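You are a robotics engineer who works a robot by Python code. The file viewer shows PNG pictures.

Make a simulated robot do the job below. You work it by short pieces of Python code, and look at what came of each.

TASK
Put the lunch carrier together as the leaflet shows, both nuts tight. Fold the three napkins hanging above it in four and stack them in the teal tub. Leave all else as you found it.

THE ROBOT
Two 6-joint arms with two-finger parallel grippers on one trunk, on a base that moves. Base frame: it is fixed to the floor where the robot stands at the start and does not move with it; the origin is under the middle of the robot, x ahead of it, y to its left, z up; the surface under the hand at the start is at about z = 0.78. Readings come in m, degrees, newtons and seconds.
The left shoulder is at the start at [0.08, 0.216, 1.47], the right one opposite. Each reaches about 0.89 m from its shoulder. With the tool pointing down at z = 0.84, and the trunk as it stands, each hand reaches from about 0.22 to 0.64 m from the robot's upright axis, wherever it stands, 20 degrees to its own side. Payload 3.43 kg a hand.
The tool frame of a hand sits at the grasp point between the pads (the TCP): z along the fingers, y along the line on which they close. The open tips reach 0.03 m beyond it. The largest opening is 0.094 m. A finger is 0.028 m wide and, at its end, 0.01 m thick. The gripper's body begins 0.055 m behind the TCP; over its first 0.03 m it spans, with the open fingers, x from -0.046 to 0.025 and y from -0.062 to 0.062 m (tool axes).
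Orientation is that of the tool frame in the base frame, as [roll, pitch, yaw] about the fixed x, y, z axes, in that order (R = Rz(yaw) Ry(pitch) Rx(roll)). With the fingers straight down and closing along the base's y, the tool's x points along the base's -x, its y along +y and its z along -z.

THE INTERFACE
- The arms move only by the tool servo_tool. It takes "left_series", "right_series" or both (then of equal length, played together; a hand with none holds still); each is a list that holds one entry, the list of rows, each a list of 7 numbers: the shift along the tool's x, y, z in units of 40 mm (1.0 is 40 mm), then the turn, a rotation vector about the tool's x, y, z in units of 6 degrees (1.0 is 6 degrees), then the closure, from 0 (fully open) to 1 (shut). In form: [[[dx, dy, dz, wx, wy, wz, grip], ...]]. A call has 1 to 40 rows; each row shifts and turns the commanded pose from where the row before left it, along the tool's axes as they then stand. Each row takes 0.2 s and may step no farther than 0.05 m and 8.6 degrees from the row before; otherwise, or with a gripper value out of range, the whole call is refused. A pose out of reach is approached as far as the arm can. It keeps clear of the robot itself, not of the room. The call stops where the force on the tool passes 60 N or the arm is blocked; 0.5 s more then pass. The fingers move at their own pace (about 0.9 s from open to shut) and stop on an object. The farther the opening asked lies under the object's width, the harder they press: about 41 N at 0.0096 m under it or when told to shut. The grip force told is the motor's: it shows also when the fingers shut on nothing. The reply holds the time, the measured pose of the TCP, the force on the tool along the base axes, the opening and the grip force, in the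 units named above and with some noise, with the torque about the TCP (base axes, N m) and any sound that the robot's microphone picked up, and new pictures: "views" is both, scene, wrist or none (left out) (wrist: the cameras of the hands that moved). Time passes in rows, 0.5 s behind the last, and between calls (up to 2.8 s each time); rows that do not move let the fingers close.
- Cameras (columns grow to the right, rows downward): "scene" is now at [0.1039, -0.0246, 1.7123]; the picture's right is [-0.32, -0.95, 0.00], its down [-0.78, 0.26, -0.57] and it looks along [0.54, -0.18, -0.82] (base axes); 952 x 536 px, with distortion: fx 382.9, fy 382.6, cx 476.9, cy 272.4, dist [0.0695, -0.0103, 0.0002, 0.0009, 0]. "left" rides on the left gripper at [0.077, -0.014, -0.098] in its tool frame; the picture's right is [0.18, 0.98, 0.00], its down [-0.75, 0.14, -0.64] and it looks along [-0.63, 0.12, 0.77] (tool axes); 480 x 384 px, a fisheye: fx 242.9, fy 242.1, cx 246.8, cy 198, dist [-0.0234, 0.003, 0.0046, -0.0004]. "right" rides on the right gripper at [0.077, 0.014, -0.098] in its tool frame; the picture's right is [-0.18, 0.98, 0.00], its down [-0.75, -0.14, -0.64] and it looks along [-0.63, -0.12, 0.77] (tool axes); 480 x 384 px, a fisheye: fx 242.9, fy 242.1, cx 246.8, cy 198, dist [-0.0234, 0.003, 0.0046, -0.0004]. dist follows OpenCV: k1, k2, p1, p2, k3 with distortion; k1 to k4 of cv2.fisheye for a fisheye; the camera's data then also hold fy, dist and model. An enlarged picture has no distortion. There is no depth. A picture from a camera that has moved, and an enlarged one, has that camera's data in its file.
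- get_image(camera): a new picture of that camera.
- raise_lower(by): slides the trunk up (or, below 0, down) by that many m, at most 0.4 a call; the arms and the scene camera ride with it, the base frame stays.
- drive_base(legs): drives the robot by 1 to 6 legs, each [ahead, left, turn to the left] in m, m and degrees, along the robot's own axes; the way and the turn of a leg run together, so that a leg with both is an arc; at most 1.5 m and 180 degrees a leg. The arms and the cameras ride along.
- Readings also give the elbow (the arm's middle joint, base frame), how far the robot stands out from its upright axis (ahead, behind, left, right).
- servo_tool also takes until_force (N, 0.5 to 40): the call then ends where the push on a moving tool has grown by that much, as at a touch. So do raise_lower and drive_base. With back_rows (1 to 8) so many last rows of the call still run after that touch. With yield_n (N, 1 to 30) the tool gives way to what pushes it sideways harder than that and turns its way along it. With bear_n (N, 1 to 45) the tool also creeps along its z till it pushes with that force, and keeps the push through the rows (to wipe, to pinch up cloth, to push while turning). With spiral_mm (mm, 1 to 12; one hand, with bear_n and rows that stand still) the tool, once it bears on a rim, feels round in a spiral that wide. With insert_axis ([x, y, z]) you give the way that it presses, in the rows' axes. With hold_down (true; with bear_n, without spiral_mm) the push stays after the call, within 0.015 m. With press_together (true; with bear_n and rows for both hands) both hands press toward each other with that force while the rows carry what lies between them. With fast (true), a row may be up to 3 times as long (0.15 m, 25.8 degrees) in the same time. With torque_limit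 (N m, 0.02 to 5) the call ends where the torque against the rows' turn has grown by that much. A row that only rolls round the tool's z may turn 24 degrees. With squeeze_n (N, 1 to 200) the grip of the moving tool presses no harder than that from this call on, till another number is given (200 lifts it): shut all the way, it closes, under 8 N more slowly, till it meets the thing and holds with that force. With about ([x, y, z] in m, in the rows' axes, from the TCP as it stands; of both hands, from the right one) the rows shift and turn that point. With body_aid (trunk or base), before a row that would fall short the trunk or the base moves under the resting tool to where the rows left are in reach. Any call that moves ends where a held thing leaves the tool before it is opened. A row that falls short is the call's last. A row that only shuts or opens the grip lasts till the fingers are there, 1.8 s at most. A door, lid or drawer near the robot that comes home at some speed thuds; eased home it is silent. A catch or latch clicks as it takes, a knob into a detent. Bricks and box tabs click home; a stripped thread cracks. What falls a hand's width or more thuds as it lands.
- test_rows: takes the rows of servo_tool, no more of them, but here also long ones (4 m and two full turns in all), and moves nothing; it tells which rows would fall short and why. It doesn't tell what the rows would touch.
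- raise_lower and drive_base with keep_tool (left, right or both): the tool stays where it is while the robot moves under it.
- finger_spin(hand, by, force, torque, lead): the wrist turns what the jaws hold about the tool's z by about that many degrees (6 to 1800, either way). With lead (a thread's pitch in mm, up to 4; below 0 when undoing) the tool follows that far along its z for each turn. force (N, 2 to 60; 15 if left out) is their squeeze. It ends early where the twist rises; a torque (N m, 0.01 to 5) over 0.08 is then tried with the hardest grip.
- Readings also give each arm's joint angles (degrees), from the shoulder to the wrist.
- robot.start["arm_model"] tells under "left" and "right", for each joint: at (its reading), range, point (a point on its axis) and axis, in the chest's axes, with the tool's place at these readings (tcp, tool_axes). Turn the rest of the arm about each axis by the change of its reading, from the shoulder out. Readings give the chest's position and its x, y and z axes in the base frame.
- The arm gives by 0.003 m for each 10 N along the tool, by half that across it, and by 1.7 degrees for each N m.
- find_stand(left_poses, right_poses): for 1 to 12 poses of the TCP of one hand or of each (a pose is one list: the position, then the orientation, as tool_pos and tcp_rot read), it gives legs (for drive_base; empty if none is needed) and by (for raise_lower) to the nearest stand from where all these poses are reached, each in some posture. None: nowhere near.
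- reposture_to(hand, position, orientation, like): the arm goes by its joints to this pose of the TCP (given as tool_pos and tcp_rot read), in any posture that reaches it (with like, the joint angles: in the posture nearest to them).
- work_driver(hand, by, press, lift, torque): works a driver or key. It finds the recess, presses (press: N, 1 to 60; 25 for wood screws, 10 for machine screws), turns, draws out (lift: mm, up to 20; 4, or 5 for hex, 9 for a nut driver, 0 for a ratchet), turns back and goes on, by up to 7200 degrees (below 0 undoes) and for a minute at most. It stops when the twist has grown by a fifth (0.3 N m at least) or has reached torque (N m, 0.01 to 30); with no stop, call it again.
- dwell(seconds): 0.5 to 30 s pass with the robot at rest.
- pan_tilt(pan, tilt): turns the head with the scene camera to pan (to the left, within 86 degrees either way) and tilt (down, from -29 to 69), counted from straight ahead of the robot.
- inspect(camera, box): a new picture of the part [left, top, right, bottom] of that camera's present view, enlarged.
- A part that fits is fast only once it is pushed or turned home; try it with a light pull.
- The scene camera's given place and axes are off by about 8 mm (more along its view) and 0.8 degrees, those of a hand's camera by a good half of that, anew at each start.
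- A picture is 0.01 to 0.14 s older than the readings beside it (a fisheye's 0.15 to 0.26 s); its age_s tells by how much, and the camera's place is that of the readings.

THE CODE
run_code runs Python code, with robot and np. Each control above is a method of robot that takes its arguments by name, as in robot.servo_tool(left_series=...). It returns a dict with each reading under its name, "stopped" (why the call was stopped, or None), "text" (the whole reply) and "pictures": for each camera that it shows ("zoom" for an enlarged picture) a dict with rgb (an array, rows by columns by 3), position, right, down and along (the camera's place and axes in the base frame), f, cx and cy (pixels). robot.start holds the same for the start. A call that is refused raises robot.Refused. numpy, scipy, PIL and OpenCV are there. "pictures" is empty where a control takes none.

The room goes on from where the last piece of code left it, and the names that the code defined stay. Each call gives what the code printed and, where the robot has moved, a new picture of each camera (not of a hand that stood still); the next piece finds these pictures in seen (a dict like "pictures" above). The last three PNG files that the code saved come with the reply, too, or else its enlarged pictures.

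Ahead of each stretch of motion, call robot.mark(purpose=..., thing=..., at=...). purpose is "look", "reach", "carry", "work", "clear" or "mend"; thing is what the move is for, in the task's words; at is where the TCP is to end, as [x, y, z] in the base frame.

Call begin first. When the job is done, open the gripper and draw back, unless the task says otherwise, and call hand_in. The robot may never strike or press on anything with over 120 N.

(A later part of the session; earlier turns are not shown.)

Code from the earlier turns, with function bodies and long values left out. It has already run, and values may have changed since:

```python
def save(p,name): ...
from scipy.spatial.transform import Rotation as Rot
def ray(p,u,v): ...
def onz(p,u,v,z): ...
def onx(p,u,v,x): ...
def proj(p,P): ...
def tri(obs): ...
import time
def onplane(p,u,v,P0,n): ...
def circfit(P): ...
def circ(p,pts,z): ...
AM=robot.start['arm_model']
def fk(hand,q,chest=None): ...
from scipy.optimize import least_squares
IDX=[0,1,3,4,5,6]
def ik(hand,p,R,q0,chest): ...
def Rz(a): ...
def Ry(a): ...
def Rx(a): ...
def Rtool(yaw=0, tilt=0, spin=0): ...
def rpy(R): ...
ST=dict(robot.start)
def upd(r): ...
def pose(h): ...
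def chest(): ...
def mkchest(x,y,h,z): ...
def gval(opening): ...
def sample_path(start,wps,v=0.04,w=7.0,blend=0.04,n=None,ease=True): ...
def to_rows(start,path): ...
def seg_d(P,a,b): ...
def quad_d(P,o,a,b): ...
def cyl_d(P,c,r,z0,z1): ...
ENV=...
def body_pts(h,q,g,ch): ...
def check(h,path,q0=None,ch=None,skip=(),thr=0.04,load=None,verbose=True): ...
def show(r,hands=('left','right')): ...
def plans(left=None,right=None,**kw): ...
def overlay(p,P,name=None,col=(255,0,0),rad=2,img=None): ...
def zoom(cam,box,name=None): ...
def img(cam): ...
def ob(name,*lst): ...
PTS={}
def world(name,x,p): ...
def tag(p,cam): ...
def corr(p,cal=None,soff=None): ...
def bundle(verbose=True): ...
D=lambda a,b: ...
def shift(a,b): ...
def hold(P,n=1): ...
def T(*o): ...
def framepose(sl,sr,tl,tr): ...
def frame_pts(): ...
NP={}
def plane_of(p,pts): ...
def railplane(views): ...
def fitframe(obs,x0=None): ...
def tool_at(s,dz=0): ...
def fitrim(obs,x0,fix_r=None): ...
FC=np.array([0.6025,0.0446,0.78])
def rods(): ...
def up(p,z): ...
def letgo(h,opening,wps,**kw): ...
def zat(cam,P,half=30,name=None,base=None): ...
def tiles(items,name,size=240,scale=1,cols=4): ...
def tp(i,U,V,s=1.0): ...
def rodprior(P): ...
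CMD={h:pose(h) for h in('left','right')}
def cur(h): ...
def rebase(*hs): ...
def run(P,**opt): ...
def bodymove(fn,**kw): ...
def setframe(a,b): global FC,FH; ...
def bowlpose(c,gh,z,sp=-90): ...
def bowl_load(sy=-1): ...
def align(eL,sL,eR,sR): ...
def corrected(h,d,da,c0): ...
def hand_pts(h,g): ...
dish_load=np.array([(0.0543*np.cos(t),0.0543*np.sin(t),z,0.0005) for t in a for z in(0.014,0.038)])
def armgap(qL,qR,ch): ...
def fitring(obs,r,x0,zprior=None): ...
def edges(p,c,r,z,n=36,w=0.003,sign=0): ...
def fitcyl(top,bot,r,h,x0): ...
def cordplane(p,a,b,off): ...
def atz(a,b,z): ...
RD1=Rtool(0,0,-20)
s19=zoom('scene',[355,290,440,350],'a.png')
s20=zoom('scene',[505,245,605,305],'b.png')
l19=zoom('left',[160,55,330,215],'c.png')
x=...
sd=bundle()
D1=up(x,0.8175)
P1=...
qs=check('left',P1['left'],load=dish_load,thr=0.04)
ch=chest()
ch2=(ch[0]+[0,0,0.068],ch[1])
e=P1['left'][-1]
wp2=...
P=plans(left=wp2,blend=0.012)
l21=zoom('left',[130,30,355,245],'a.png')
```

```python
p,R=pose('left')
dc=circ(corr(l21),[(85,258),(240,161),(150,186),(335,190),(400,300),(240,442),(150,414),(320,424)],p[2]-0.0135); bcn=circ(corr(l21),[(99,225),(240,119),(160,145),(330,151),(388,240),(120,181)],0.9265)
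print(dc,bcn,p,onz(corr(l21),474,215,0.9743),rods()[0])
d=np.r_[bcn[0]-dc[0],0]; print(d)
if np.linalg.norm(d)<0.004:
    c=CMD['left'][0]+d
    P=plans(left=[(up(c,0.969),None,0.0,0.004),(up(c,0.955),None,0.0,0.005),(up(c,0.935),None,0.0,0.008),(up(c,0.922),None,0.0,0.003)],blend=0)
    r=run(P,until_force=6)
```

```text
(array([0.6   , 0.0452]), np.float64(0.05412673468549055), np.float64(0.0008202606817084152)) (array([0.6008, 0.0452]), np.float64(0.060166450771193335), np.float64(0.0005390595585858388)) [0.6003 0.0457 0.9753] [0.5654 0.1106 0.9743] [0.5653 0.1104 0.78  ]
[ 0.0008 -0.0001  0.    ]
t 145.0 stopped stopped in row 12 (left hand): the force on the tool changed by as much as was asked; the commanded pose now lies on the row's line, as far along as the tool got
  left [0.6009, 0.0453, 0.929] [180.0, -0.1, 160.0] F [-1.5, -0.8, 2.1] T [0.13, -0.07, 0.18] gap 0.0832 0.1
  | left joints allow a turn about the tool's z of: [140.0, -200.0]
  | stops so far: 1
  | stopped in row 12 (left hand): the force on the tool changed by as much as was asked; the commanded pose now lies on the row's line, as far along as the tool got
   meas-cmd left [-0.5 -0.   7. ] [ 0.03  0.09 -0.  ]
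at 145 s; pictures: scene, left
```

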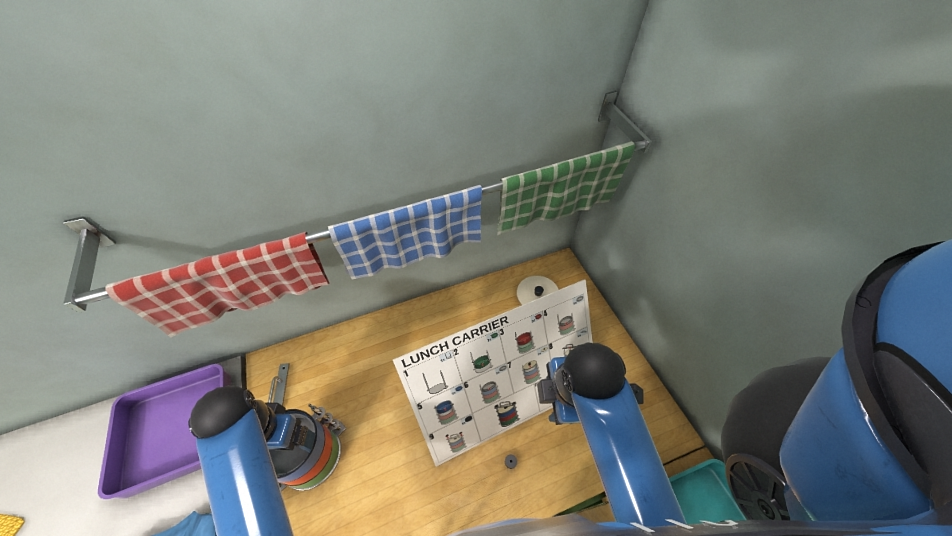

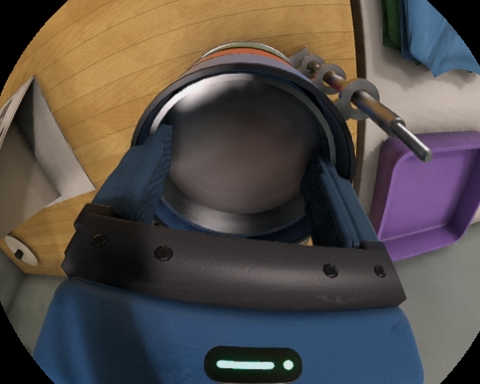

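```python
def rotm(a,th):
    K=np.array([[0,-a[2],a[1]],[a[2],0,-a[0]],[-a[1],a[0],0]]); return np.eye(3)+np.sin(th)[:,None,None]*K+(1-np.cos(th))[:,None,None]*(K@K)
def fkb(h,Q,ch):
    m=AM[h]; n=len(Q); R=np.tile(np.eye(3),(n,1,1)); t=np.zeros((n,3)); J=[]
    for i in range(7):
        p=np.array(m['point'][i]); J.append(R@p+t); a=np.array(m['axis'][i])
        if i==2: continue
        Ri=rotm(a/np.linalg.norm(a),np.radians(Q[:,i]-m['at'][i])); t=t+np.einsum('nij,nj->ni',R,p-Ri@p); R=R@Ri
    p=R@np.array(m['tcp'])+t; R=R@np.array(m['tool_axes']).T; cp,cR=ch
    return cp+p@cR.T,cR@R,cp+np.stack(J,1)@cR.T
def clear_b(h,Q,ch,g,load,keys):
    p,R,J=fkb(h,Q,ch); hp=hand_pts(h,g)
    if load is not None: hp=np.vstack([hp,load])
    t=np.linspace(0,1,16)[None,:,None]
    X=np.concatenate([p[:,None]+np.einsum('nij,kj->nki',R,hp[:,:3]),J[:,4:5]+t*(J[:,5:6]-J[:,4:5]),J[:,3:4]],1); rad=np.r_[hp[:,3],np.full(16,0.040),0.055]
    out={}
    for k in keys: out[k]=(ENV[k](X.reshape(-1,3)).reshape(len(Q),-1)-rad)
    return out
from scipy.optimize import minimize
from scipy.interpolate import CubicSpline
def optimise(h,Q0,ch,g,load,want,fixed,extra=None,ws=1.0,M=45):
    n=len(Q0); free=[i for i in range(n) if i not in fixed]; s=np.linspace(0,1,M); B=CubicSpline(np.linspace(0,1,n),np.eye(n))(s)
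    rg=np.array(AM[h]['range'])[IDX].copy(); rg[2,0]=16; rg[4]=(-112,112)
    def full(x): Q=Q0.copy(); Q[np.ix_(free,IDX)]=x.reshape(len(free),6); return B@Q
    def f(x):
        Q=full(x); c=clear_b(h,Q,ch,g,load,want); res=[]
        for k,(d,w) in want.items():
            hk=np.maximum(0,d-c[k])*1000; res.append(w*np.power((hk**4).sum(1)+1e-9,0.25))
        p,R,_=fkb(h,Q,ch)
        res+=[ws*np.diff(Q[:,IDX],2,axis=0).ravel()*2,ws*np.diff(Q[:,IDX],axis=0).ravel()*0.25,ws*np.diff(p,2,axis=0).ravel()*600,np.maximum(0,16-Q[:,3])*2]
        if extra: res.append(extra(Q,p,R))
        return np.concatenate(res)
    lo=np.tile(rg[:,0],len(free)); hi=np.tile(rg[:,1],len(free)); x0=np.clip(Q0[np.ix_(free,IDX)].ravel(),lo+.01,hi-.01)
    sol=least_squares(f,x0,bounds=(lo,hi),max_nfev=40,diff_step=None,x_scale=5.0)
    Q=full(sol.x); c=clear_b(h,Q,ch,g,load,want); print('cost %.0f'%sol.cost,{k:(round(float(v.min()),3),int(v.min(1).argmin())) for k,v in c.items()}); return Q
KN=PTS['knobtop'].copy(); GLID=up(KN,0.824); chL=(chest()[0]+[0,0,1.452-chest()[0][2]],chest()[1])
def ikseq(h,poses,q0,ch):
    Q=[];q=np.array(q0,float)
    for p,R in poses: q,e1,e2=ik(h,np.array(p,float),R,q,ch); Q.append(q)
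    return np.array(Q)
qpark=np.array(ST['right_joint angles'],float)
RL=Rtool(-16,0,106)
QS0=ikseq('right',[((0.56,-0.50,1.08),Rtool(-10,40,100)),((0.68,-0.55,1.11),Rtool(-15,50,105)),((0.77,-0.58,1.04),Rtool(-15,40,105)),((0.83,-0.6,0.95),Rtool(-15,25,105)),((0.83,-0.6,0.88),Rtool(-15,10,105)),(GLID+[0,0,0.012],RL)],qpark,chL)
QS0=np.vstack([qpark,QS0]); print(np.round(QS0))
want={'leaflet':(0.028,3),'napkins':(0.012,1),'rail':(0.04,2),'wall':(0.03,2),'wallR':(0.03,2),'prop':(0.03,2)}
t0=time.time(); QS=optimise('right',QS0,chL,gval(0.045),None,want,[0,len(QS0)-1]); print(time.time()-t0)
p_,R_,J_=fkb('right',QS,chL); c=clear_b('right',QS,chL,gval(0.045),None,want)
for i in range(0,45,3): print(i,np.round(QS[i]).astype(int),p_[i],np.round(R_[i][:,2],2),np.round([c['leaflet'][i].min(),c['napkins'][i].min()],3))
```

```text
[[   2.  -32.    0.  141.    0. -101.  -76.]
 [  13.  -32.    0.  147.    2.  -74. -103.]
 [  15.  -13.    0.  137.    0.  -75. -105.]
 [  16.    3.    0.  113.    1.  -76. -106.]
 [  16.   18.    0.   81.    1.  -75. -106.]
 [  16.   29.    0.   55.    0.  -74. -106.]
 [  16.   38.    0.   31.    0.  -69. -106.]]
cost 4397 {'leaflet': (0.007, 44), 'napkins': (0.004, 24), 'rail': (0.068, 26), 'wall': (0.068, 42), 'wallR': (0.029, 35), 'prop': (0.082, 43)}
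2.1140549182891846
0 [   2  -32    0  141    0 -101  -76] [ 0.478  -0.4505  0.9909] [ 0.14  0.   -0.99] [0.084 0.253]
3 [  2 -29   0 142   6 -93 -74] [ 0.5341 -0.436   1.0191] [ 0.36  0.08 -0.93] [0.049 0.207]
6 [  0 -25   0 145   9 -86 -71] [ 0.5876 -0.4172  1.0666] [ 0.56  0.15 -0.82] [0.028 0.16 ]
9 [ -4 -19   0 146   9 -81 -68] [ 0.6308 -0.3917  1.1161] [ 0.69  0.21 -0.69] [0.036 0.101]
12 [-10 -14   0 145   7 -78 -67] [ 0.6652 -0.36    1.1486] [ 0.76  0.25 -0.6 ] [0.058 0.065]
15 [-17  -7   0 139   1 -78 -67] [ 0.6969 -0.3231  1.1475] [ 0.76  0.24 -0.6 ] [0.074 0.033]
18 [-24  -1   0 128  -7 -80 -69] [ 0.7253 -0.2886  1.1094] [ 0.71  0.17 -0.68] [0.054 0.015]
21 [-24   4   0 116 -10 -82 -74] [ 0.7497 -0.2867  1.0557] [ 0.61  0.09 -0.79] [0.028 0.01 ]
24 [-11   7   0 106   1 -85 -83] [ 0.7731 -0.3486  1.0071] [ 0.46  0.12 -0.88] [0.029 0.004]
27 [  9  10   0  97  21 -85 -94] [ 0.7888 -0.4528  0.9803] [ 0.4   0.29 -0.87] [0.029 0.016]
30 [  26   16    0   82   35  -84 -102] [ 0.8023 -0.5577  0.9603] [ 0.45  0.42 -0.79] [0.028 0.03 ]
33 [  31   27    0   58   37  -80 -105] [ 0.8202 -0.6202  0.9216] [ 0.4   0.45 -0.8 ] [0.03  0.024]
36 [  29   39    0   34   29  -75 -105] [ 0.8263 -0.6264  0.884 ] [ 0.23  0.41 -0.88] [0.028 0.02 ]
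39 [  23   47    0   18   17  -71 -104] [ 0.8169 -0.6036  0.8622] [ 0.02  0.29 -0.96] [0.033 0.007]
42 [  18   46    0   17    5  -68 -105] [ 0.8122 -0.5911  0.846 ] [-0.06  0.11 -0.99] [0.032 0.009]
at 145 s; pictures: none, as the robot has not moved
```

```python
chL=(chest()[0]+[0,0,1.4525-chest()[0][2]],chest()[1]); GLID=up(KN,0.825)
qg,e1,e2=ik('right',GLID,RL,[16,45,0,18,0,-60,-106],chL); print(qg,e1,e2)
ENV['lid']=lambda P:cyl_d(P,KN[:2],0.06,0.78,0.789)
ENV['knob']=lambda P:cyl_d(P,KN[:2],0.0125,0.78,0.808)
QS0=ikseq('right',[((0.58,-0.46,1.07),Rtool(0,35,90)),((0.68,-0.48,1.12),Rtool(-5,45,95)),((0.76,-0.52,1.05),Rtool(-10,35,100)),((0.80,-0.57,0.97),Rtool(0,25,95)),((0.825,-0.61,0.91),Rtool(30,20,60)),((0.82,-0.605,0.86),Rtool(60,12,30))],qpark,chL)
QS0=np.vstack([qpark,QS0,qg])
want={'leaflet':(0.024,3),'napkins':(0.006,0.7),'rail':(0.04,2),'wall':(0.03,2),'wallR':(0.035,2),'prop':(0.03,2),'knob':(0.008,3),'lid':(0.005,3)}
QS=optimise('right',QS0,chL,gval(0.05),None,want,[0,len(QS0)-1],ws=1.5)
def table(h,Q,ch,g,load,step=3):
    p_,R_,J_=fkb(h,Q,ch); c=clear_b(h,Q,ch,g,load,['leaflet','napkins'])
    for i in list(range(0,len(Q)-1,step))+[len(Q)-1]: print(i,np.round(Q[i]).astype(int),p_[i],np.round(R_[i][:,2],2),np.round([c['leaflet'][i].min(),c['napkins'][i].min()],3))
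table('right',QS,chL,gval(0.05),None)
a=np.linspace(0,2*np.pi,24,endpoint=False); lid_load=np.array([(0.061*np.cos(t),0.061*np.sin(t),z,0.001) for t in a for z in(0.036,0.046)])
RLF=Rtool(0,0,83)
endp=(np.array([0.665,-0.085,1.045]),Rtool(45,8,40))
QE0=ikseq('right',[((0.82,-0.56,0.845),Rtool(0,0,90)),((0.825,-0.44,0.85),Rtool(0,0,90)),((0.80,-0.30,0.86),Rtool(0,0,90)),((0.76,-0.18,0.88),Rtool(0,0,90)),((0.71,-0.11,0.95),Rtool(45,5,45)),endp],qg,chL)
QE0=np.vstack([qg,QE0])
wantE={'leaflet':(0.024,3),'napkins':(0.008,1),'rail':(0.04,2),'wall':(0.03,2),'wallR':(0.035,2),'prop':(0.03,2),'rods':(0.02,3),'stack':(0.02,3)}
def lift_extra(Q,p,R):
    low=(p[:,None,2]+np.einsum('nj,kj->nk',R[:,2,:],lid_load[:,:3])).min(1); d=np.linalg.norm(p[:,:2]-GLID[:2],axis=1)
    return np.maximum(0,0.779+np.minimum(0.015,d*0.6)-low)*1000*3
QE=optimise('right',QE0,chL,0.75,lid_load,wantE,[0,len(QE0)-1],extra=lift_extra,ws=1.5); table('right',QE,chL,0.75,lid_load)
```

```text
[  16.4855   42.2565    0.       20.2632    0.0001  -62.5182 -106.4939] 1.2099281518327466e-05 2.5867521823532732e-06
cost 1381 {'leaflet': (0.011, 44), 'napkins': (-0.001, 22), 'rail': (0.066, 24), 'wall': (0.065, 40), 'wallR': (0.035, 34), 'prop': (0.078, 44), 'knob': (0.011, 43), 'lid': (0.006, 44)}
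0 [   2  -32    0  141    0 -101  -76] [ 0.478  -0.4505  0.9914] [ 0.14  0.   -0.99] [0.082 0.253]
3 [  1 -27   0 144   0 -98 -80] [ 0.5363 -0.4483  1.0343] [ 0.34  0.   -0.94] [0.054 0.203]
6 [  0 -21   0 146   0 -94 -84] [ 0.5895 -0.4468  1.0743] [ 0.51  0.   -0.86] [0.031 0.155]
9 [  0 -16   0 144   0 -89 -88] [ 0.6373 -0.4476  1.1052] [ 0.63  0.   -0.77] [0.029 0.097]
12 [  1 -10   0 140   1 -85 -92] [ 0.6802 -0.4524  1.1193] [ 0.7  -0.   -0.71] [0.03  0.052]
15 [  3  -6   0 133   1 -82 -96] [ 0.7183 -0.4627  1.1088] [ 0.72 -0.01 -0.7 ] [0.045 0.021]
18 [  6  -1   0 123   3 -80 -99] [ 0.753  -0.4812  1.0737] [ 0.67 -0.01 -0.74] [0.029 0.016]
21 [  11    6    0  109    8  -81 -102] [ 0.7837 -0.5108  1.0244] [ 0.57  0.03 -0.82] [0.024 0.003]
24 [  17   13    0   93   14  -83 -103] [ 0.8023 -0.5482  0.9792] [ 0.44  0.12 -0.89] [0.031 0.009]
27 [  23   19    0   79   21  -84 -102] [ 0.8067 -0.5844  0.9468] [ 0.35  0.24 -0.91] [0.035 0.006]
30 [  28   24    0   66   27  -83 -100] [ 0.8067 -0.6133  0.9224] [ 0.32  0.33 -0.89] [0.024 0.009]
33 [ 29  30   0  53  27 -81 -99] [ 0.8116 -0.629   0.9015] [ 0.27  0.37 -0.89] [0.025 0.011]
36 [  27   37    0   39   22  -78 -100] [ 0.8187 -0.6282  0.8845] [ 0.16  0.33 -0.93] [0.025 0.009]
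39 [  23   43    0   27   14  -74 -102] [ 0.8211 -0.617   0.8694] [ 0.04  0.24 -0.97] [0.03  0.003]
42 [  19   44    0   20    5  -68 -104] [ 0.8178 -0.6046  0.8481] [-0.02  0.09 -1.  ] [0.029 0.01 ]
44 [  16   42    0   20    0  -63 -106] [ 0.8115 -0.599   0.825 ] [ 0.  0. -1.] [0.011 0.031]
cost 1432 {'leaflet': (0.011, 0), 'napkins': (0.003, 7), 'rail': (0.06, 39), 'wall': (0.037, 8), 'wallR': (0.082, 0), 'prop': (0.051, 0), 'rods': (0.02, 43), 'stack': (0.061, 40)}
0 [  16   42    0   20    0  -63 -106] [ 0.8115 -0.599   0.825 ] [ 0.  0. -1.] [0.011 0.031]
3 [  12   43    0   22    0  -66 -102] [ 0.8331 -0.5648  0.843 ] [-0.  0. -1.] [0.03 0.01]
6 [  8  42   0  26   1 -68 -97] [ 0.8417 -0.5234  0.8497] [-0.    0.02 -1.  ] [0.034 0.003]
9 [  4  40   0  30   2 -71 -92] [ 0.8406 -0.4748  0.8502] [-0.02  0.03 -1.  ] [0.03  0.005]
12 [ -2  38   0  33   2 -73 -88] [ 0.8322 -0.4188  0.8494] [-0.04  0.03 -1.  ] [0.025 0.009]
15 [-10  38   0  35  -1 -76 -83] [ 0.8182 -0.3542  0.8521] [-0.06 -0.02 -1.  ] [0.023 0.01 ]
18 [-20  38   0  36  -5 -79 -78] [ 0.7995 -0.2832  0.8615] [-0.06 -0.11 -0.99] [0.026 0.008]
21 [-29  39   0  36  -9 -82 -74] [ 0.7767 -0.2188  0.8737] [-0.02 -0.19 -0.98] [0.027 0.007]
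24 [-34  38   0  39 -10 -83 -69] [ 0.7556 -0.175   0.8815] [ 0.   -0.2  -0.98] [0.026 0.008]
27 [-36  36   0  44  -7 -85 -64] [ 0.7413 -0.1509  0.8869] [ 0.01 -0.15 -0.99] [0.024 0.011]
30 [-37  33   0  51  -4 -87 -59] [ 0.7327 -0.1364  0.8983] [ 0.01 -0.08 -1.  ] [0.027 0.009]
33 [-38  31   0  60  -2 -90 -55] [ 0.7257 -0.1256  0.9203] [ 0.02 -0.03 -1.  ] [0.038 0.009]
36 [-39  28   0  69  -1 -95 -50] [ 0.7165 -0.1166  0.9508] [ 0.04  0.02 -1.  ] [0.037 0.022]
39 [ -40   26    0   78    0 -100  -46] [ 0.7025 -0.1076  0.986 ] [ 0.06  0.05 -1.  ] [0.035 0.039]
42 [ -42   25    0   87    0 -105  -43] [ 0.6822 -0.0959  1.0222] [ 0.09  0.08 -0.99] [0.054 0.037]
44 [ -45   25    0   92    0 -108  -40] [ 0.665 -0.085  1.045] [ 0.1   0.1  -0.99] [0.06  0.052]
at 145 s; pictures: none, as the robot has not moved
```

```python
robot.mark(purpose='clear',thing='steel dish',at=[0.61,0.26,1.0])
g=gval(0.04); r=run({'left':[(*CMD['left'],g)]}); rebase()
p,R=pose('left')
P=plans(left=[(up(p,0.985),R,g,0.03),(up(p+[0.03,0.03,0],1.022),R,g),((0.635,0.14,1.025),Rtool(0,0,-11),g),((0.615,0.26,1.0),Rtool(0,0,-11),gval(0.03))],blend=0.02)
check('left',P['left'],thr=0.04); r=run(P)
robot.mark(purpose='reach',thing='lid',at=GLID.tolist())
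r=bodymove(robot.raise_lower,by=1.4545-ST['chest position'][2]); r=upd(robot.dwell(seconds=0.5)); rebase(); print(ST['chest position'],ST['right_joint angles'])
chL=chest(); 
for z in(0.823,0.824,0.825,0.826): print(z,ik('right',up(KN,z),RL,[16,45,0,18,0,-60,-106],chL))
s22=zoom('scene',[210,365,370,500],'a.png')
```

```text
t 146.2 stopped None
  left [0.6011, 0.0453, 0.9288] [180.0, -0.1, 160.0] F [-1.1, -1.3, 0.9] T [0.23, -0.07, 0.12] gap 0.0403 0.1
  | left joints allow a turn about the tool's z of: [140.0, -200.0]
  | stops so far: 1
   meas-cmd left [ 0.2  0.  -0.2] [0. 0. 0.]
left n 10 ikerr 0.0mm 0.0deg @8 jump 5 qend [41, 11, 0, 97, 0, -108, -52] {'rods': (0.034, 'hand', 0), 'stack': (-0.015, 'hand', 0)}
t 148.8 stopped None
  left [0.6143, 0.2599, 0.9996] [179.9, -0.1, 168.9] F [0.2, -1.5, 0.6] T [0.23, 0.04, -0.05] gap 0.0312 0.0
  | left joints allow a turn about the tool's z of: [120.0, -220.0]
  | stops so far: 1
   meas-cmd left [-0.7 -0.1 -0.4] [ 0.12  0.08 -0.1 ]
t 149.8 stopped None
  left [0.6144, 0.26, 0.9646] [179.8, -0.1, 168.9] F [0.3, -1.0, 1.2] T [0.16, -0.05, 0.16] gap 0.0312 0.0
  right [0.4778, -0.4503, 0.9931] [-172.5, 2.3, -104.9] F [1.9, 0.7, -0.4] T [0.03, 0.29, 0.03] gap 0.0468 0.0
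  | stops so far: 1
  chest [0.2179, -0.2311, 1.4548] [0.2177, -0.2314, -0.1] [array([-0.5, -0.2, -0.4]), array([ 0. , -0.2, -0.1])]
[0.2183, -0.2311, 1.4548] [1.7, -31.9, 0.0, 140.9, 0.5, -101.2, -76.5]
0.823 (array([  16.5081,   45.5902,    0.    ,   12.4691,    0.0102,  -57.9199,
       -106.5219]), np.float64(0.5610452449504745), np.float64(0.12853910976623978))
0.824 (array([  16.5081,   45.6708,    0.    ,   12.4715,    0.0102,  -58.0899,
       -106.5219]), np.float64(0.18097726023701072), np.float64(0.04155996349140387))
0.825 (array([  16.5082,   44.0903,    0.    ,   16.0096,    0.0101,  -60.089 ,
       -106.5216]), np.float64(8.271517889465153e-06), np.float64(1.8984078132930291e-06))
0.826 (array([  16.5082,   42.987 ,    0.    ,   18.5106,    0.01  ,  -61.4867,
       -106.5214]), np.float64(7.16431465504019e-06), np.float64(1.5367917147939027e-06))
at 150 s; pictures: scene, right, left, a.png
```

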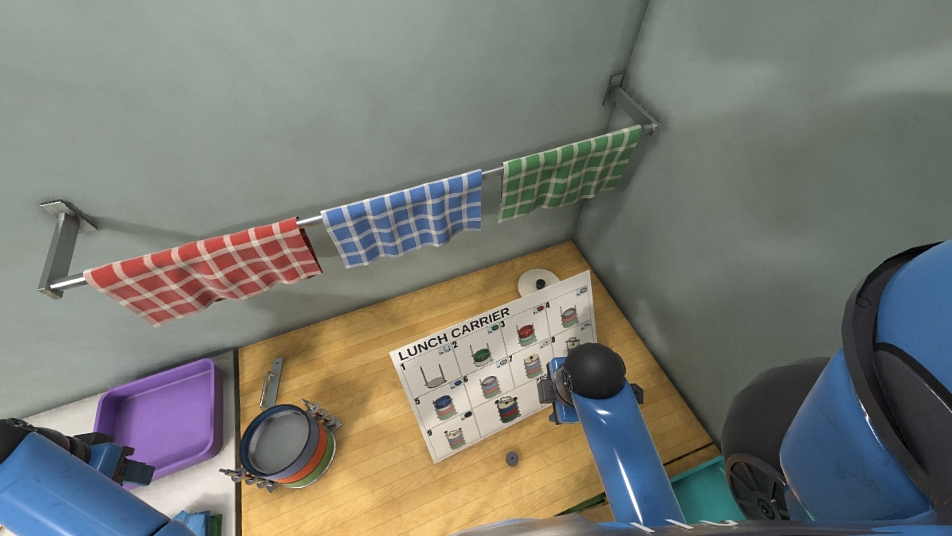

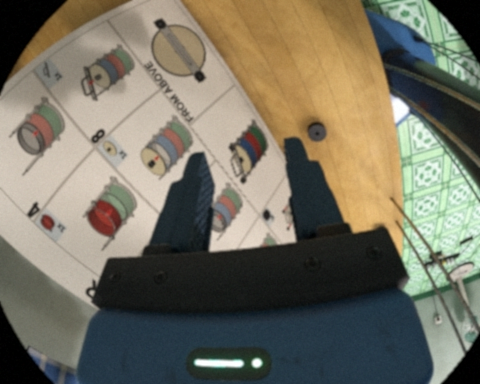

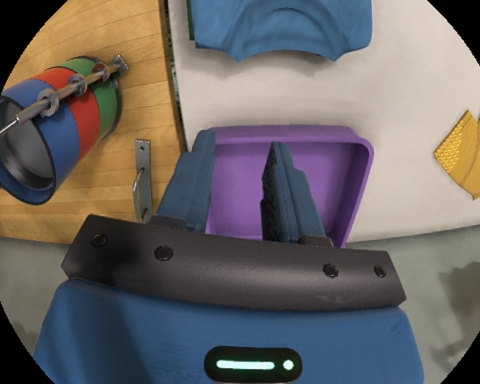

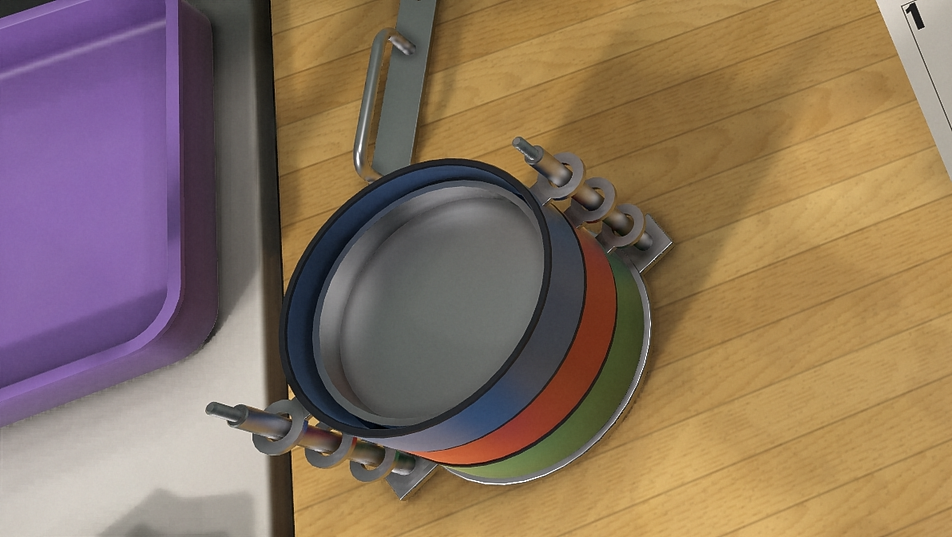

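```python
GLID=up(KN,0.825); qg,_,_=ik('right',GLID,RL,[16,45,0,18,0,-60,-106],chL)
QS0=QS[np.round(np.linspace(0,44,8)).astype(int)].copy(); QS0[0]=ik('right',*pose('right'),ST['right_joint angles'],chL)[0]; QS0[-1]=qg
QS=optimise('right',QS0,chL,gval(0.05),None,want,[0,7],ws=1.5); table('right',QS,chL,gval(0.05),None,4)
p_,R_,_=fkb('right',QS,chL); gS=gval(0.047)
PS=[(p_[i],Rot.from_matrix(R_[i]).as_matrix(),gS) for i in range(1,45)]; PS[-1]=(GLID,RL,gS)
sub=PS[1::2][:11]+PS[22:]
print(len(sub),robot.test_rows(right_series=[to_rows(cur('right'),sub)])['text'])
```

```text
cost 535 {'leaflet': (0.016, 44), 'napkins': (-0.0, 22), 'rail': (0.068, 24), 'wall': (0.066, 40), 'wallR': (0.035, 35), 'prop': (0.078, 44), 'knob': (0.01, 43), 'lid': (0.006, 44)}
0 [   2  -32    0  141    1 -101  -77] [ 0.4779 -0.4503  0.9928] [ 0.14  0.   -0.99] [0.083 0.253]
4 [  1 -25   0 145   1 -96 -82] [ 0.5538 -0.4483  1.049 ] [ 0.4   0.   -0.91] [0.047 0.189]
8 [  1 -18   0 145   1 -90 -87] [ 0.6206 -0.4482  1.0967] [ 0.6  0.  -0.8] [0.04  0.116]
12 [  2 -11   0 140   1 -85 -92] [ 0.6789 -0.4529  1.1189] [ 0.7   0.   -0.71] [0.029 0.053]
16 [  4  -5   0 130   2 -81 -97] [ 0.7293 -0.466   1.0987] [ 0.7  -0.01 -0.71] [0.047 0.021]
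20 [   8    3    0  114    6  -80 -101] [ 0.7731 -0.4946  1.0414] [ 0.6   0.02 -0.8 ] [0.025 0.002]
24 [  16   12    0   94   14  -83 -104] [ 0.8006 -0.5406  0.9791] [ 0.44  0.12 -0.89] [0.03  0.011]
28 [  24   20    0   76   23  -84 -104] [ 0.8069 -0.588   0.9393] [ 0.34  0.26 -0.9 ] [0.03  0.005]
32 [  29   27    0   59   27  -82 -102] [ 0.8105 -0.6213  0.913 ] [ 0.29  0.35 -0.89] [0.024 0.007]
36 [  27   36    0   42   22  -78 -102] [ 0.8192 -0.6278  0.8886] [ 0.18  0.32 -0.93] [0.024 0.006]
40 [  22   42    0   26   12  -71 -104] [ 0.8214 -0.615   0.8628] [ 0.04  0.19 -0.98] [0.028 0.007]
44 [  17   44    0   16    0  -60 -107] [ 0.8115 -0.599   0.825 ] [ 0. -0. -1.] [0.016 0.028]
33 every row is in reach
at 150 s; pictures: scene
```

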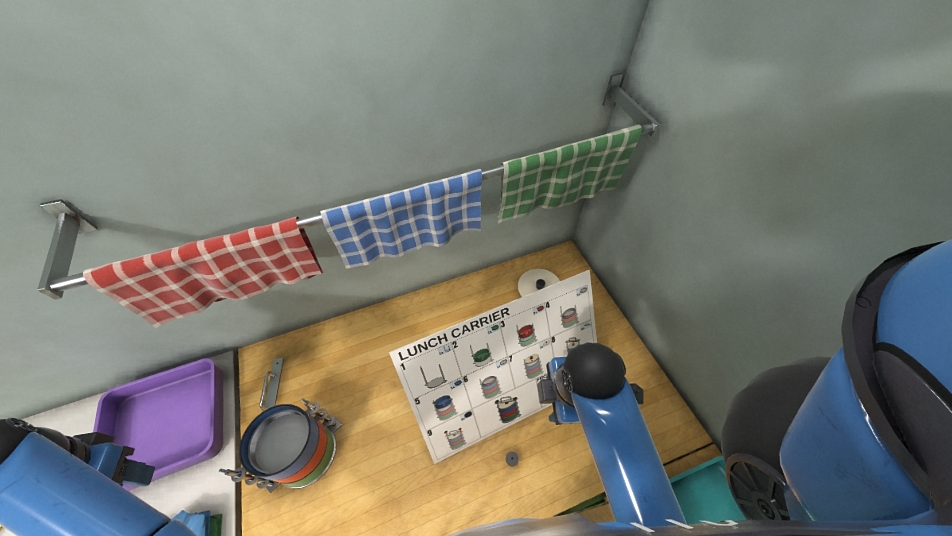

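```python
r=run(hold({'right':[PS[0],PS[2],PS[4],PS[6]]+PS[7:18]})); print(ST['right_joint angles'],np.round(QS[18]),ST['chest position'])
r23=zoom('right',[0,0,480,384],'a.png'); br=img('right')
e=np.linspace(0,1,30)[:,None]; im=overlay(corr(br),PTS['leafTL']+e*(PTS['leafTR']-PTS['leafTL']),col=(0,255,0),rad=1); overlay(corr(br),np.array([NP['green',k][0] for k in('BL','b3','b7','BR')]+[KN]),'b.png',img=im,rad=2)
```

```text
t 153.9 stopped None
  right [0.7519, -0.4778, 1.0734] [-138.7, -3.2, -86.8] F [1.8, -0.2, 2.0] T [-0.03, 0.51, 0.03] gap 0.0468 0.1
  | right joints allow a turn about the tool's z of: [270.0, -70.0]
  | stops so far: 1
   meas-cmd right [-0.3 -0.1  0.1] [-0.19  0.13 -0.1 ]
[5.4, -1.1, 0.0, 122.8, 3.3, -80.5, -99.1] [  6.  -1.   0. 123.   4. -80. -99.] [0.2183, -0.2311, 1.4548]
at 154 s; pictures: scene, right, a.png, b.png
```

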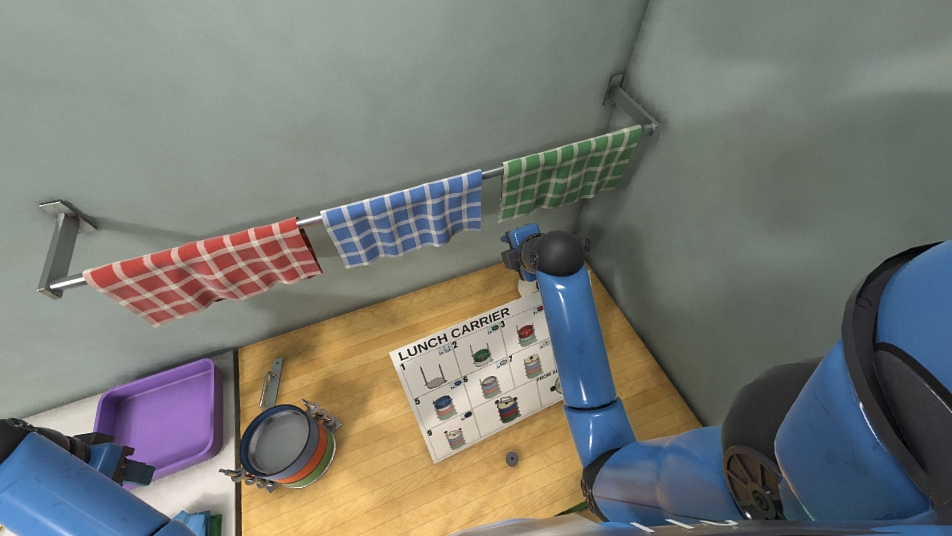

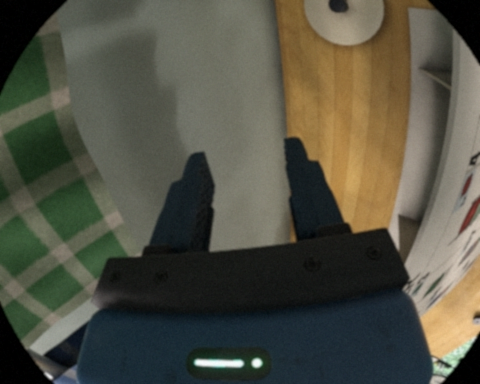

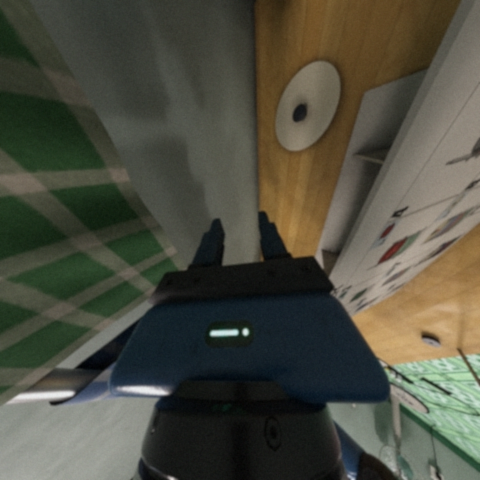

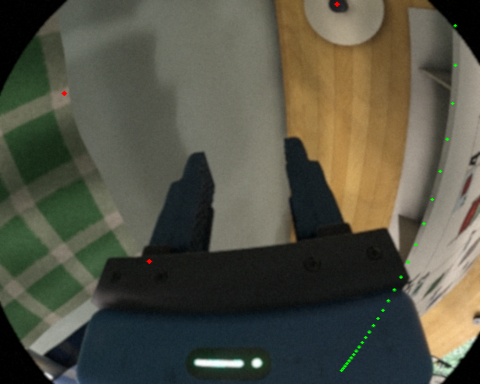

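```python
r23b=zoom('right',[0,320,100,384],'a.png')
r=run(hold({'right':PS[18:42]})); print(ST['right_joint angles'],np.round(QS[42]),ST['chest position'])
c=clear_b('right',np.array([ST['right_joint angles']]),chest(),gS,None,['leaflet','napkins']); print({k:v.min() for k,v in c.items()})
br=img('right'); r24=zat('right',KN,45,None,br); overlay(corr(r24),np.c_[KN[0]+0.0125*np.cos(a),KN[1]+0.0125*np.sin(a),KN[2]+0*a],'b.png',col=(0,255,0),rad=1.5)
s24=zoom('scene',[480,190,640,330],'c.png')
```

```text
t 159.4 stopped None
  right [0.8174, -0.6068, 0.8459] [179.3, 5.7, -96.5] F [-0.3, -1.5, -1.4] T [0.2, -0.03, 0.05] gap 0.0468 0.0
  | right joints allow a turn about the tool's z of: [270.0, -60.0]
  | stops so far: 1
   meas-cmd right [-0.7 -0.2 -0.6] [ 0.27  0.21 -0.02]
[19.1, 44.2, 0.0, 20.1, 5.9, -66.3, -105.2] [  19.   44.    0.   20.    6.  -66. -105.] [0.2185, -0.2315, 1.4548]
{'leaflet': np.float64(0.026816208862477174), 'napkins': np.float64(0.013406738297729433)}
at 159 s; pictures: scene, right, a.png, b.png, c.png
```

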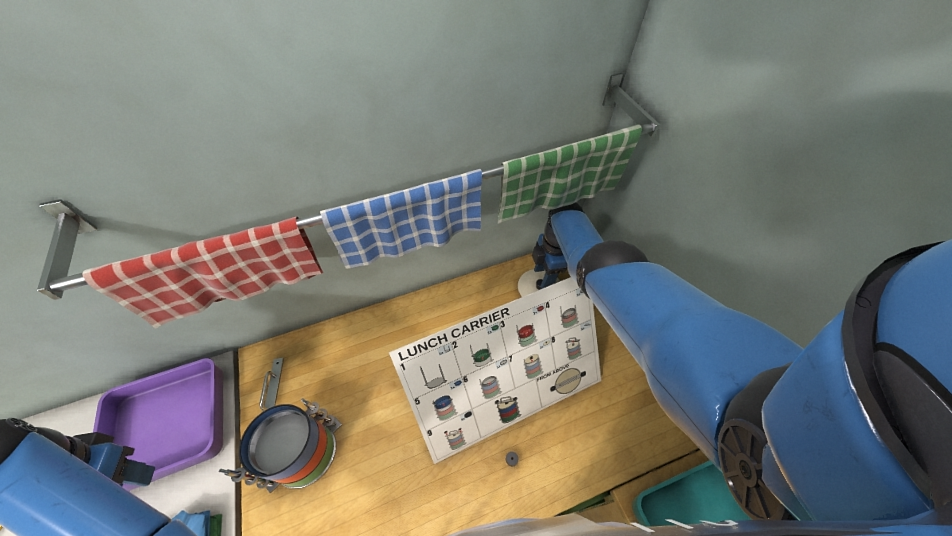

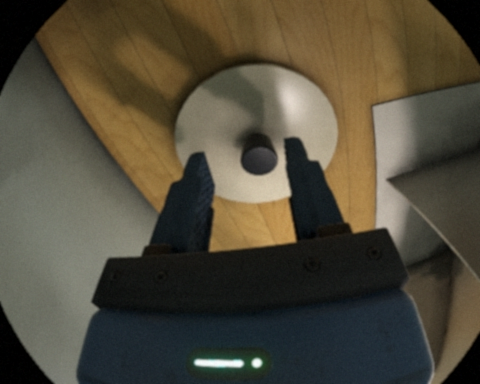

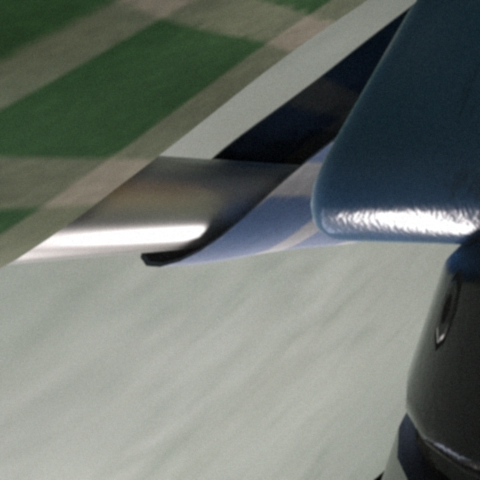

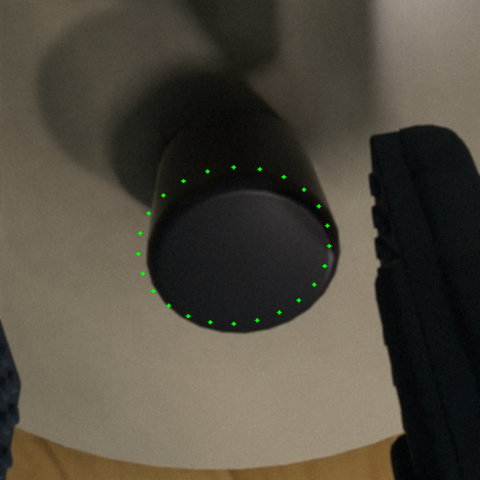

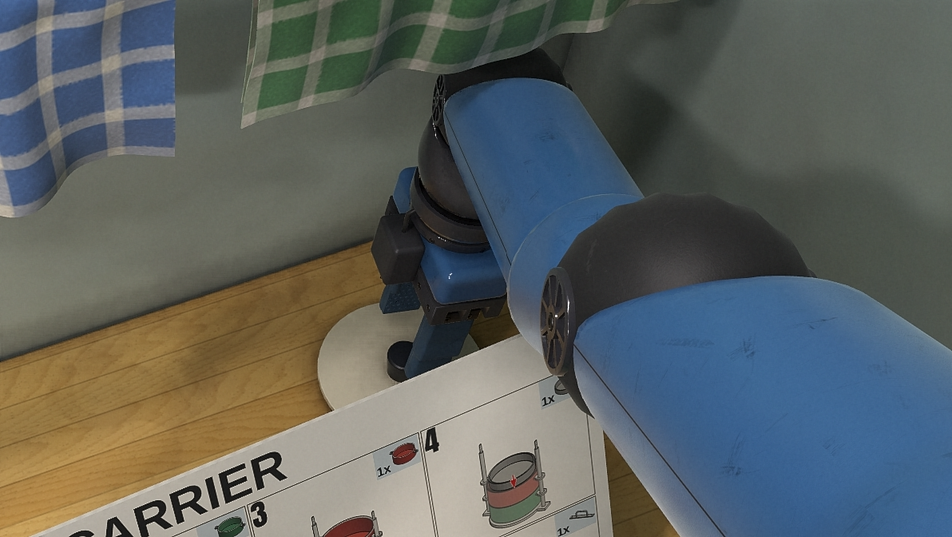

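```python
ob('knobtop',(r24,242,259,4)); sd=bundle(False); KN=PTS['knobtop'].copy(); print(KN,onz(corr(r24),242,259,KN[2]))
GLID=np.array([0.8115,KN[1]+0.0005,0.8258]); off=pose('right')[0]-CMD['right'][0]; print(off)
qg,e1,e2=ik('right',GLID,RL,[16,45,0,18,0,-60,-106],chest()); print(qg,e1)
tgt=GLID-off*0.7
path=[(PS[42][0]-off*0.3,PS[42][1],gS),((PS[42][0]+GLID)/2-off*0.5+[0.0005,0,0],Rot.from_matrix(np.array([PS[42][1],RL])).mean().as_matrix(),gS),(tgt,RL,gS)]
t=robot.test_rows(right_series=[to_rows(cur('right'),path)])['text']; print(t)
if t.startswith('every'):
    r=run({'right':path},until_force=6); print(ST['right_joint angles'],ST['chest position'])
    c=clear_b('right',np.array([ST['right_joint angles']]),chest(),gS,None,['leaflet','napkins']); print({k:v.min() for k,v in c.items()})
    if not r['stopped']: r=run({'right':[(tgt,RL,1.0)]}); print(ST['right_joint angles'])
```

```text
[ 0.8111 -0.5981  0.8089] [ 0.8108 -0.5978  0.8089]
[-0.0007 -0.0002 -0.0006]
[  16.3377   42.2946    0.       19.9154   -0.0068  -62.1887 -106.3429] 1.1261353431672862e-05
every row is in reach
t 160.7 stopped None
  right [0.8115, -0.5981, 0.8267] [-179.9, -0.1, -90.1] F [0.1, -2.1, -0.1] T [0.27, -0.01, -0.05] gap 0.0468 0.1
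  | right joints allow a turn about the tool's z of: [270.0, -60.0]
  | stops so far: 1
   meas-cmd right [-0.5 -0.7  0.5] [-0.1 -0.1 -0.1]
[16.4, 41.5, 0.0, 21.7, -0.1, -63.1, -106.3] [0.2183, -0.2311, 1.4548]
{'leaflet': np.float64(0.010856907038570007), 'napkins': np.float64(0.030817351200963176)}
t 161.6 stopped None
  right [0.8117, -0.5975, 0.826] [180.0, -0.1, -90.1] F [-0.5, -2.0, 0.1] T [0.28, -0.02, -0.06] gap 0.0239 41.6
  | right joints allow a turn about the tool's z of: [270.0, -60.0]
  | stops so far: 1
   meas-cmd right [-0.3 -0.1 -0.2] [-0.1  0.  -0.1]
[16.3, 41.9, 0.0, 20.9, -0.1, -62.7, -106.2]
at 162 s; pictures: scene, right
```

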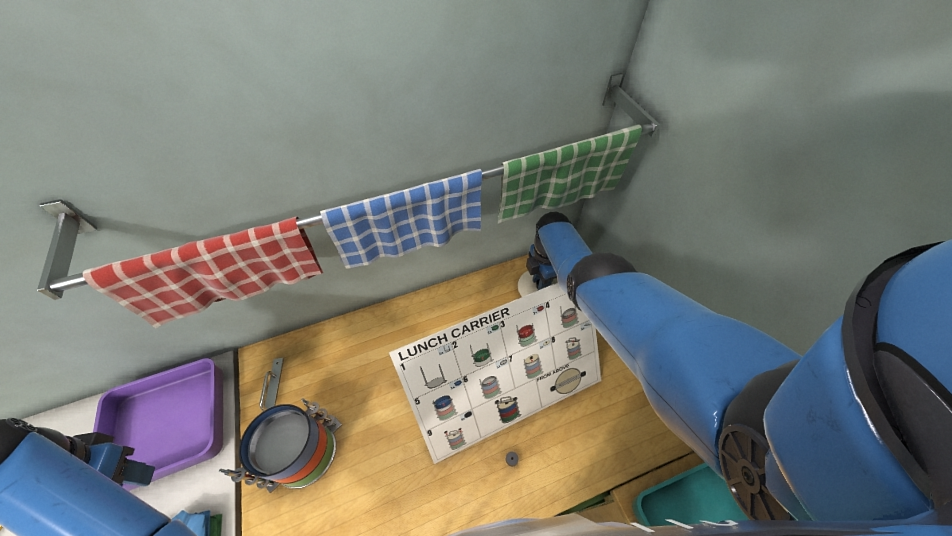

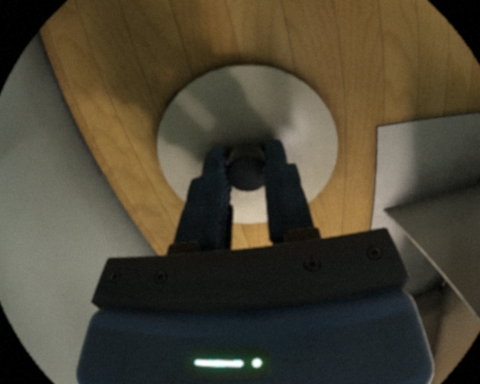

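```python
del ENV['lid'],ENV['knob']
lid_load=np.array([(0.061*np.cos(t),0.061*np.sin(t),z,0.001) for t in a for z in(0.038,0.047)])
QE0=QE[np.round(np.linspace(0,44,8)).astype(int)].copy(); QE0[0]=ik('right',*pose('right'),ST['right_joint angles'],chest())[0]
endp=(np.array([0.668,-0.088,1.043]),Rtool(45,6,40)); QE0[-1]=ik('right',*endp,QE0[-1],chest())[0]
def lift_extra(Q,p,R):
    low=(p[:,None,2]+np.einsum('nj,kj->nk',R[:,2,:],lid_load[:,:3])).min(1); d=np.linalg.norm(p[:,:2]-GLID[:2],axis=1)
    return np.r_[np.maximum(0,0.779+np.minimum(0.015,d*0.8)-low)*1000*3,R[:,0,2]*40,R[:,1,2]*40]
QE=optimise('right',QE0,chest(),0.75,lid_load,wantE,[0,7],extra=lift_extra,ws=1.5); table('right',QE,chest(),0.75,lid_load,4)
p_,R_,_=fkb('right',QE,chest()); o0=CMD['right'][0]-p_[0]
PE=[(p_[i]+o0,Rot.from_matrix(R_[i]).as_matrix(),1.0) for i in range(1,45)]
PE=PE[:4]+PE[5:24:1]+PE[25::2]
bcen=np.r_[circ(corr(s22),[(279,335),(450,158),(551,262),(385,436),(335,222),(500,373),(520,183),(305,403)],0.9265)[0],0]; print(bcen,FC)
PE+=sample_path(PE[-1],[((0.612,0.025,1.042),RLF,1.0,0.025),(up(bcen,1.01),RLF,1.0,0.015),(up(bcen,0.985),RLF,1.0,0.015)],blend=0.012,ease=True)
check('right',PE[-14:],q0=QE[-1],load=lid_load,thr=0.04); print(len(PE))
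print(robot.test_rows(right_series=[to_rows(cur('right'),PE[:40])])['text'])
print(armgap(ST['left_joint angles'],ik('right',up(bcen,0.985),RLF,QE[-1],chest())[0],chest()))
```

```text
cost 1043 {'leaflet': (0.013, 0), 'napkins': (0.004, 6), 'rail': (0.062, 40), 'wall': (0.036, 10), 'wallR': (0.084, 0), 'prop': (0.051, 0), 'rods': (0.02, 43), 'stack': (0.059, 41)}
0 [  16   42    0   20    0  -62 -106] [ 0.8117 -0.5975  0.826 ] [-0. -0. -1.] [0.013 0.03 ]
4 [  12   43    0   23    0  -66 -100] [ 0.8357 -0.5614  0.8467] [ 0.  0. -1.] [0.034 0.006]
8 [  6  41   0  28   1 -68 -94] [ 0.8423 -0.4989  0.8478] [ 0.    0.01 -1.  ] [0.031 0.006]
12 [ -3  38   0  32   0 -70 -87] [ 0.8369 -0.4137  0.8463] [ 0.    0.01 -1.  ] [0.024 0.011]
16 [-15  38   0  34   0 -73 -81] [ 0.8217 -0.3099  0.8545] [-0.01 -0.01 -1.  ] [0.026 0.009]
20 [-25  38   0  36  -1 -75 -75] [ 0.7938 -0.2169  0.8657] [-0.   -0.02 -1.  ] [0.028 0.007]
24 [-32  37   0  39  -1 -77 -69] [ 0.7645 -0.1586  0.8741] [ 0.   -0.02 -1.  ] [0.024 0.008]
28 [-36  35   0  46  -1 -81 -63] [ 0.7417 -0.129   0.8879] [ 0.01 -0.01 -1.  ] [0.025 0.008]
32 [-38  32   0  56   0 -88 -56] [ 0.724  -0.1188  0.9112] [ 0. -0. -1.] [0.034 0.01 ]
36 [-39  28   0  68   0 -96 -50] [ 0.7071 -0.1172  0.9439] [ 0.  0. -1.] [0.032 0.024]
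40 [ -41   26    0   79    0 -103  -45] [ 0.6893 -0.1112  0.9874] [ 0.02  0.02 -1.  ] [0.034 0.045]
44 [ -44   26    0   90    0 -109  -41] [ 0.668 -0.088  1.043] [ 0.07  0.07 -0.99] [0.058 0.048]
[0.6014 0.0456 0.    ] [0.6006 0.0454 0.78  ]
right n 14 ikerr 0.0mm 0.0deg @0 jump 11 qend [-58, 39, 0, 56, 0, -95, -25] {'leaflet': (0.034, 'hand', 0), 'napkins': (0.038, 'hand', 1), 'rods': (0.003, 'load', 10), 'stack': (0.01, 'load', 13)}
44
every row is in reach
0.04588238595962612
at 162 s; pictures: scene
```

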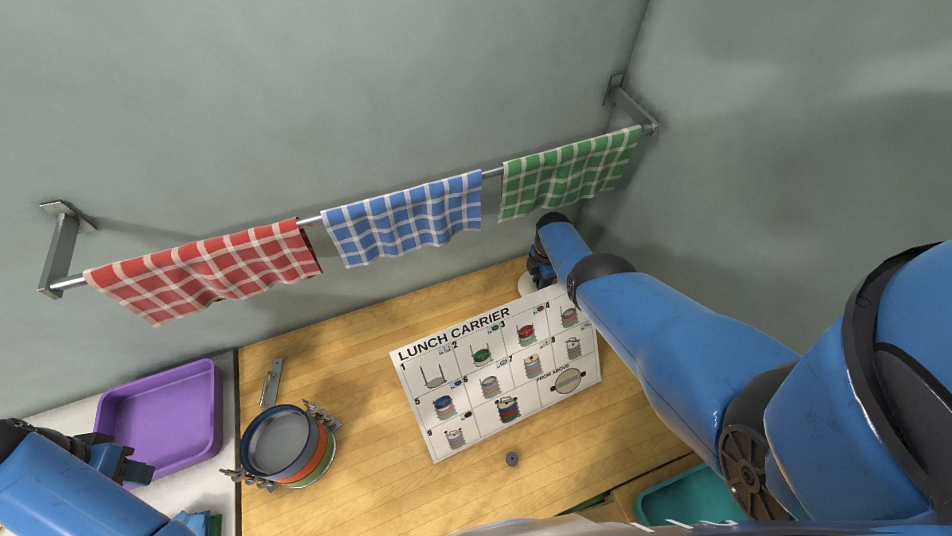

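```python
robot.mark(purpose='carry',thing='lid',at=up(bcen,0.97).tolist())
PE1=PE[:33]; print(PE1[-1][0])
PE2=sample_path(PE1[-1],[((0.635,-0.03,1.05),Rtool(45,3,39),1.0,0.025),(up(bcen,1.043),RLF,1.0,0.025),(up(bcen,0.986),RLF,1.0,0.015)],blend=0.008)
check('right',PE2,q0=QE[-1],load=lid_load,thr=0.04)
r=run({'right':PE1})
if not r['stopped'] and ST['right_finger_gap']>0.02:
    r=run(hold({'right':PE2},2))
    r25=zoom('right',[135,35,360,245],'a.png'); bl=img('left'); l25=zoom('left',[0,60,110,220],'b.png'); s25=zoom('scene',[210,365,370,500],'c.png')
```

```text
[ 0.6683 -0.0879  1.0432]
right n 11 ikerr 0.0mm 0.0deg @5 jump 5 qend [-58, 39, 0, 56, 0, -95, -25] {'rods': (0.009, 'load', 10), 'stack': (0.011, 'load', 10)}
t 165.2 stopped stopped in row 17 (right hand): the held thing left the tool; the commanded pose is now the measured one
  right [0.8154, -0.2841, 0.8572] [179.5, -1.0, -83.0] F [-0.8, 0.1, -0.8] T [-0.06, 0.06, -0.04] gap 0.0 30.1
  | right joints allow a turn about the tool's z of: [250.0, -90.0]
  | stops so far: 1
  | stopped in row 17 (right hand): the held thing left the tool; the commanded pose is now the measured one
   meas-cmd right [ 147.1 -196.2 -186. ] [-5.68  4.27 11.97]
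at 165 s; pictures: scene, right
```

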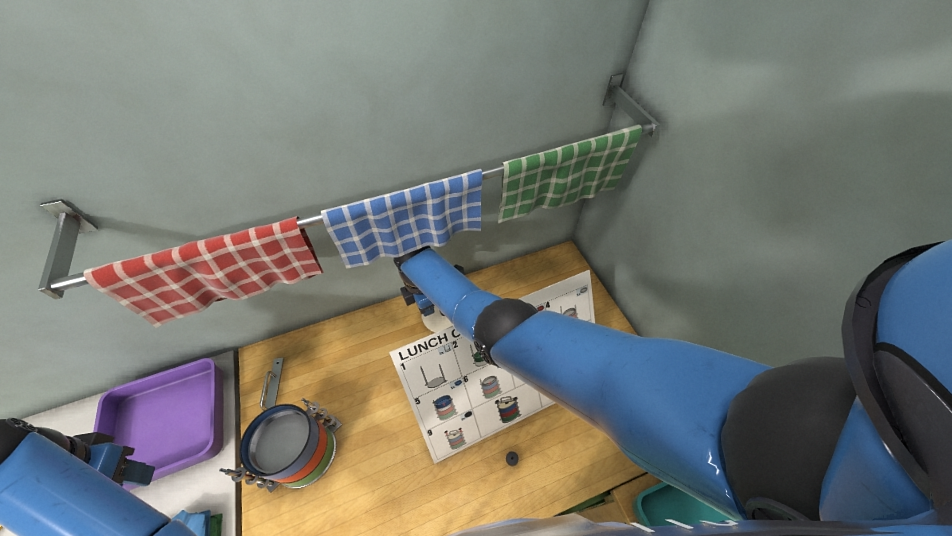

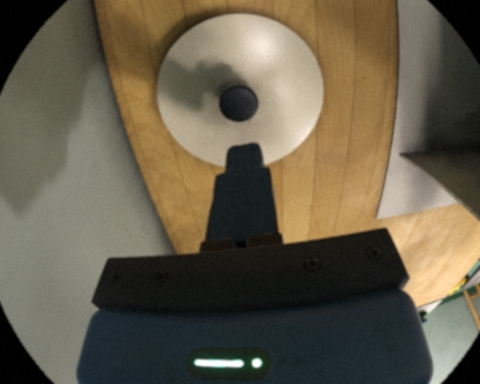

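```python
r=upd(robot.dwell(seconds=0.5)); rebase('right'); print(ST['right_joint angles'])
br=img('right'); r26=zoom('right',[150,5,335,180],'a.png'); r27=zoom('right',[200,70,280,170],'b.png')
q=dict(br); q['position']=np.array([0,0,0.]); 
p,R=pose('right'); M=np.array([br['right'],br['down'],br['along']]).T; Mt=R.T@M; ct=R.T@(np.array(br['position'])-p)
def toolcam(h,pose_):
    b=br if h=='right' else bl; q=dict(b); pp,RR=b['poses'][h]; M=RR.T@np.array([b['right'],b['down'],b['along']]).T; c=RR.T@(np.array(b['position'])-pp)
    q['position']=pose_[0]+pose_[1]@c; q['right'],q['down'],q['along']=(pose_[1]@M).T; return corr(q)
q=toolcam('right',(np.array([0.8117,-0.5975,0.826]),Rot.from_euler('xyz',[180,-0.1,-90.1],degrees=True).as_matrix()))
print('at first grip: lid',circ(q,[(157,148),(338,145),(246,65),(250,224),(183,87),(310,87)],0.788),'knob',onz(q,247,174,0.809))
```

```text
[-17.6, 38.1, 0.0, 34.5, -0.7, -73.3, -79.1]
at first grip: lid (array([ 0.8122, -0.5967]), np.float64(0.061541528365054436), np.float64(0.0005445164333917688)) knob [ 0.8119 -0.5984  0.809 ]
at 166 s; pictures: scene, a.png, b.png
```

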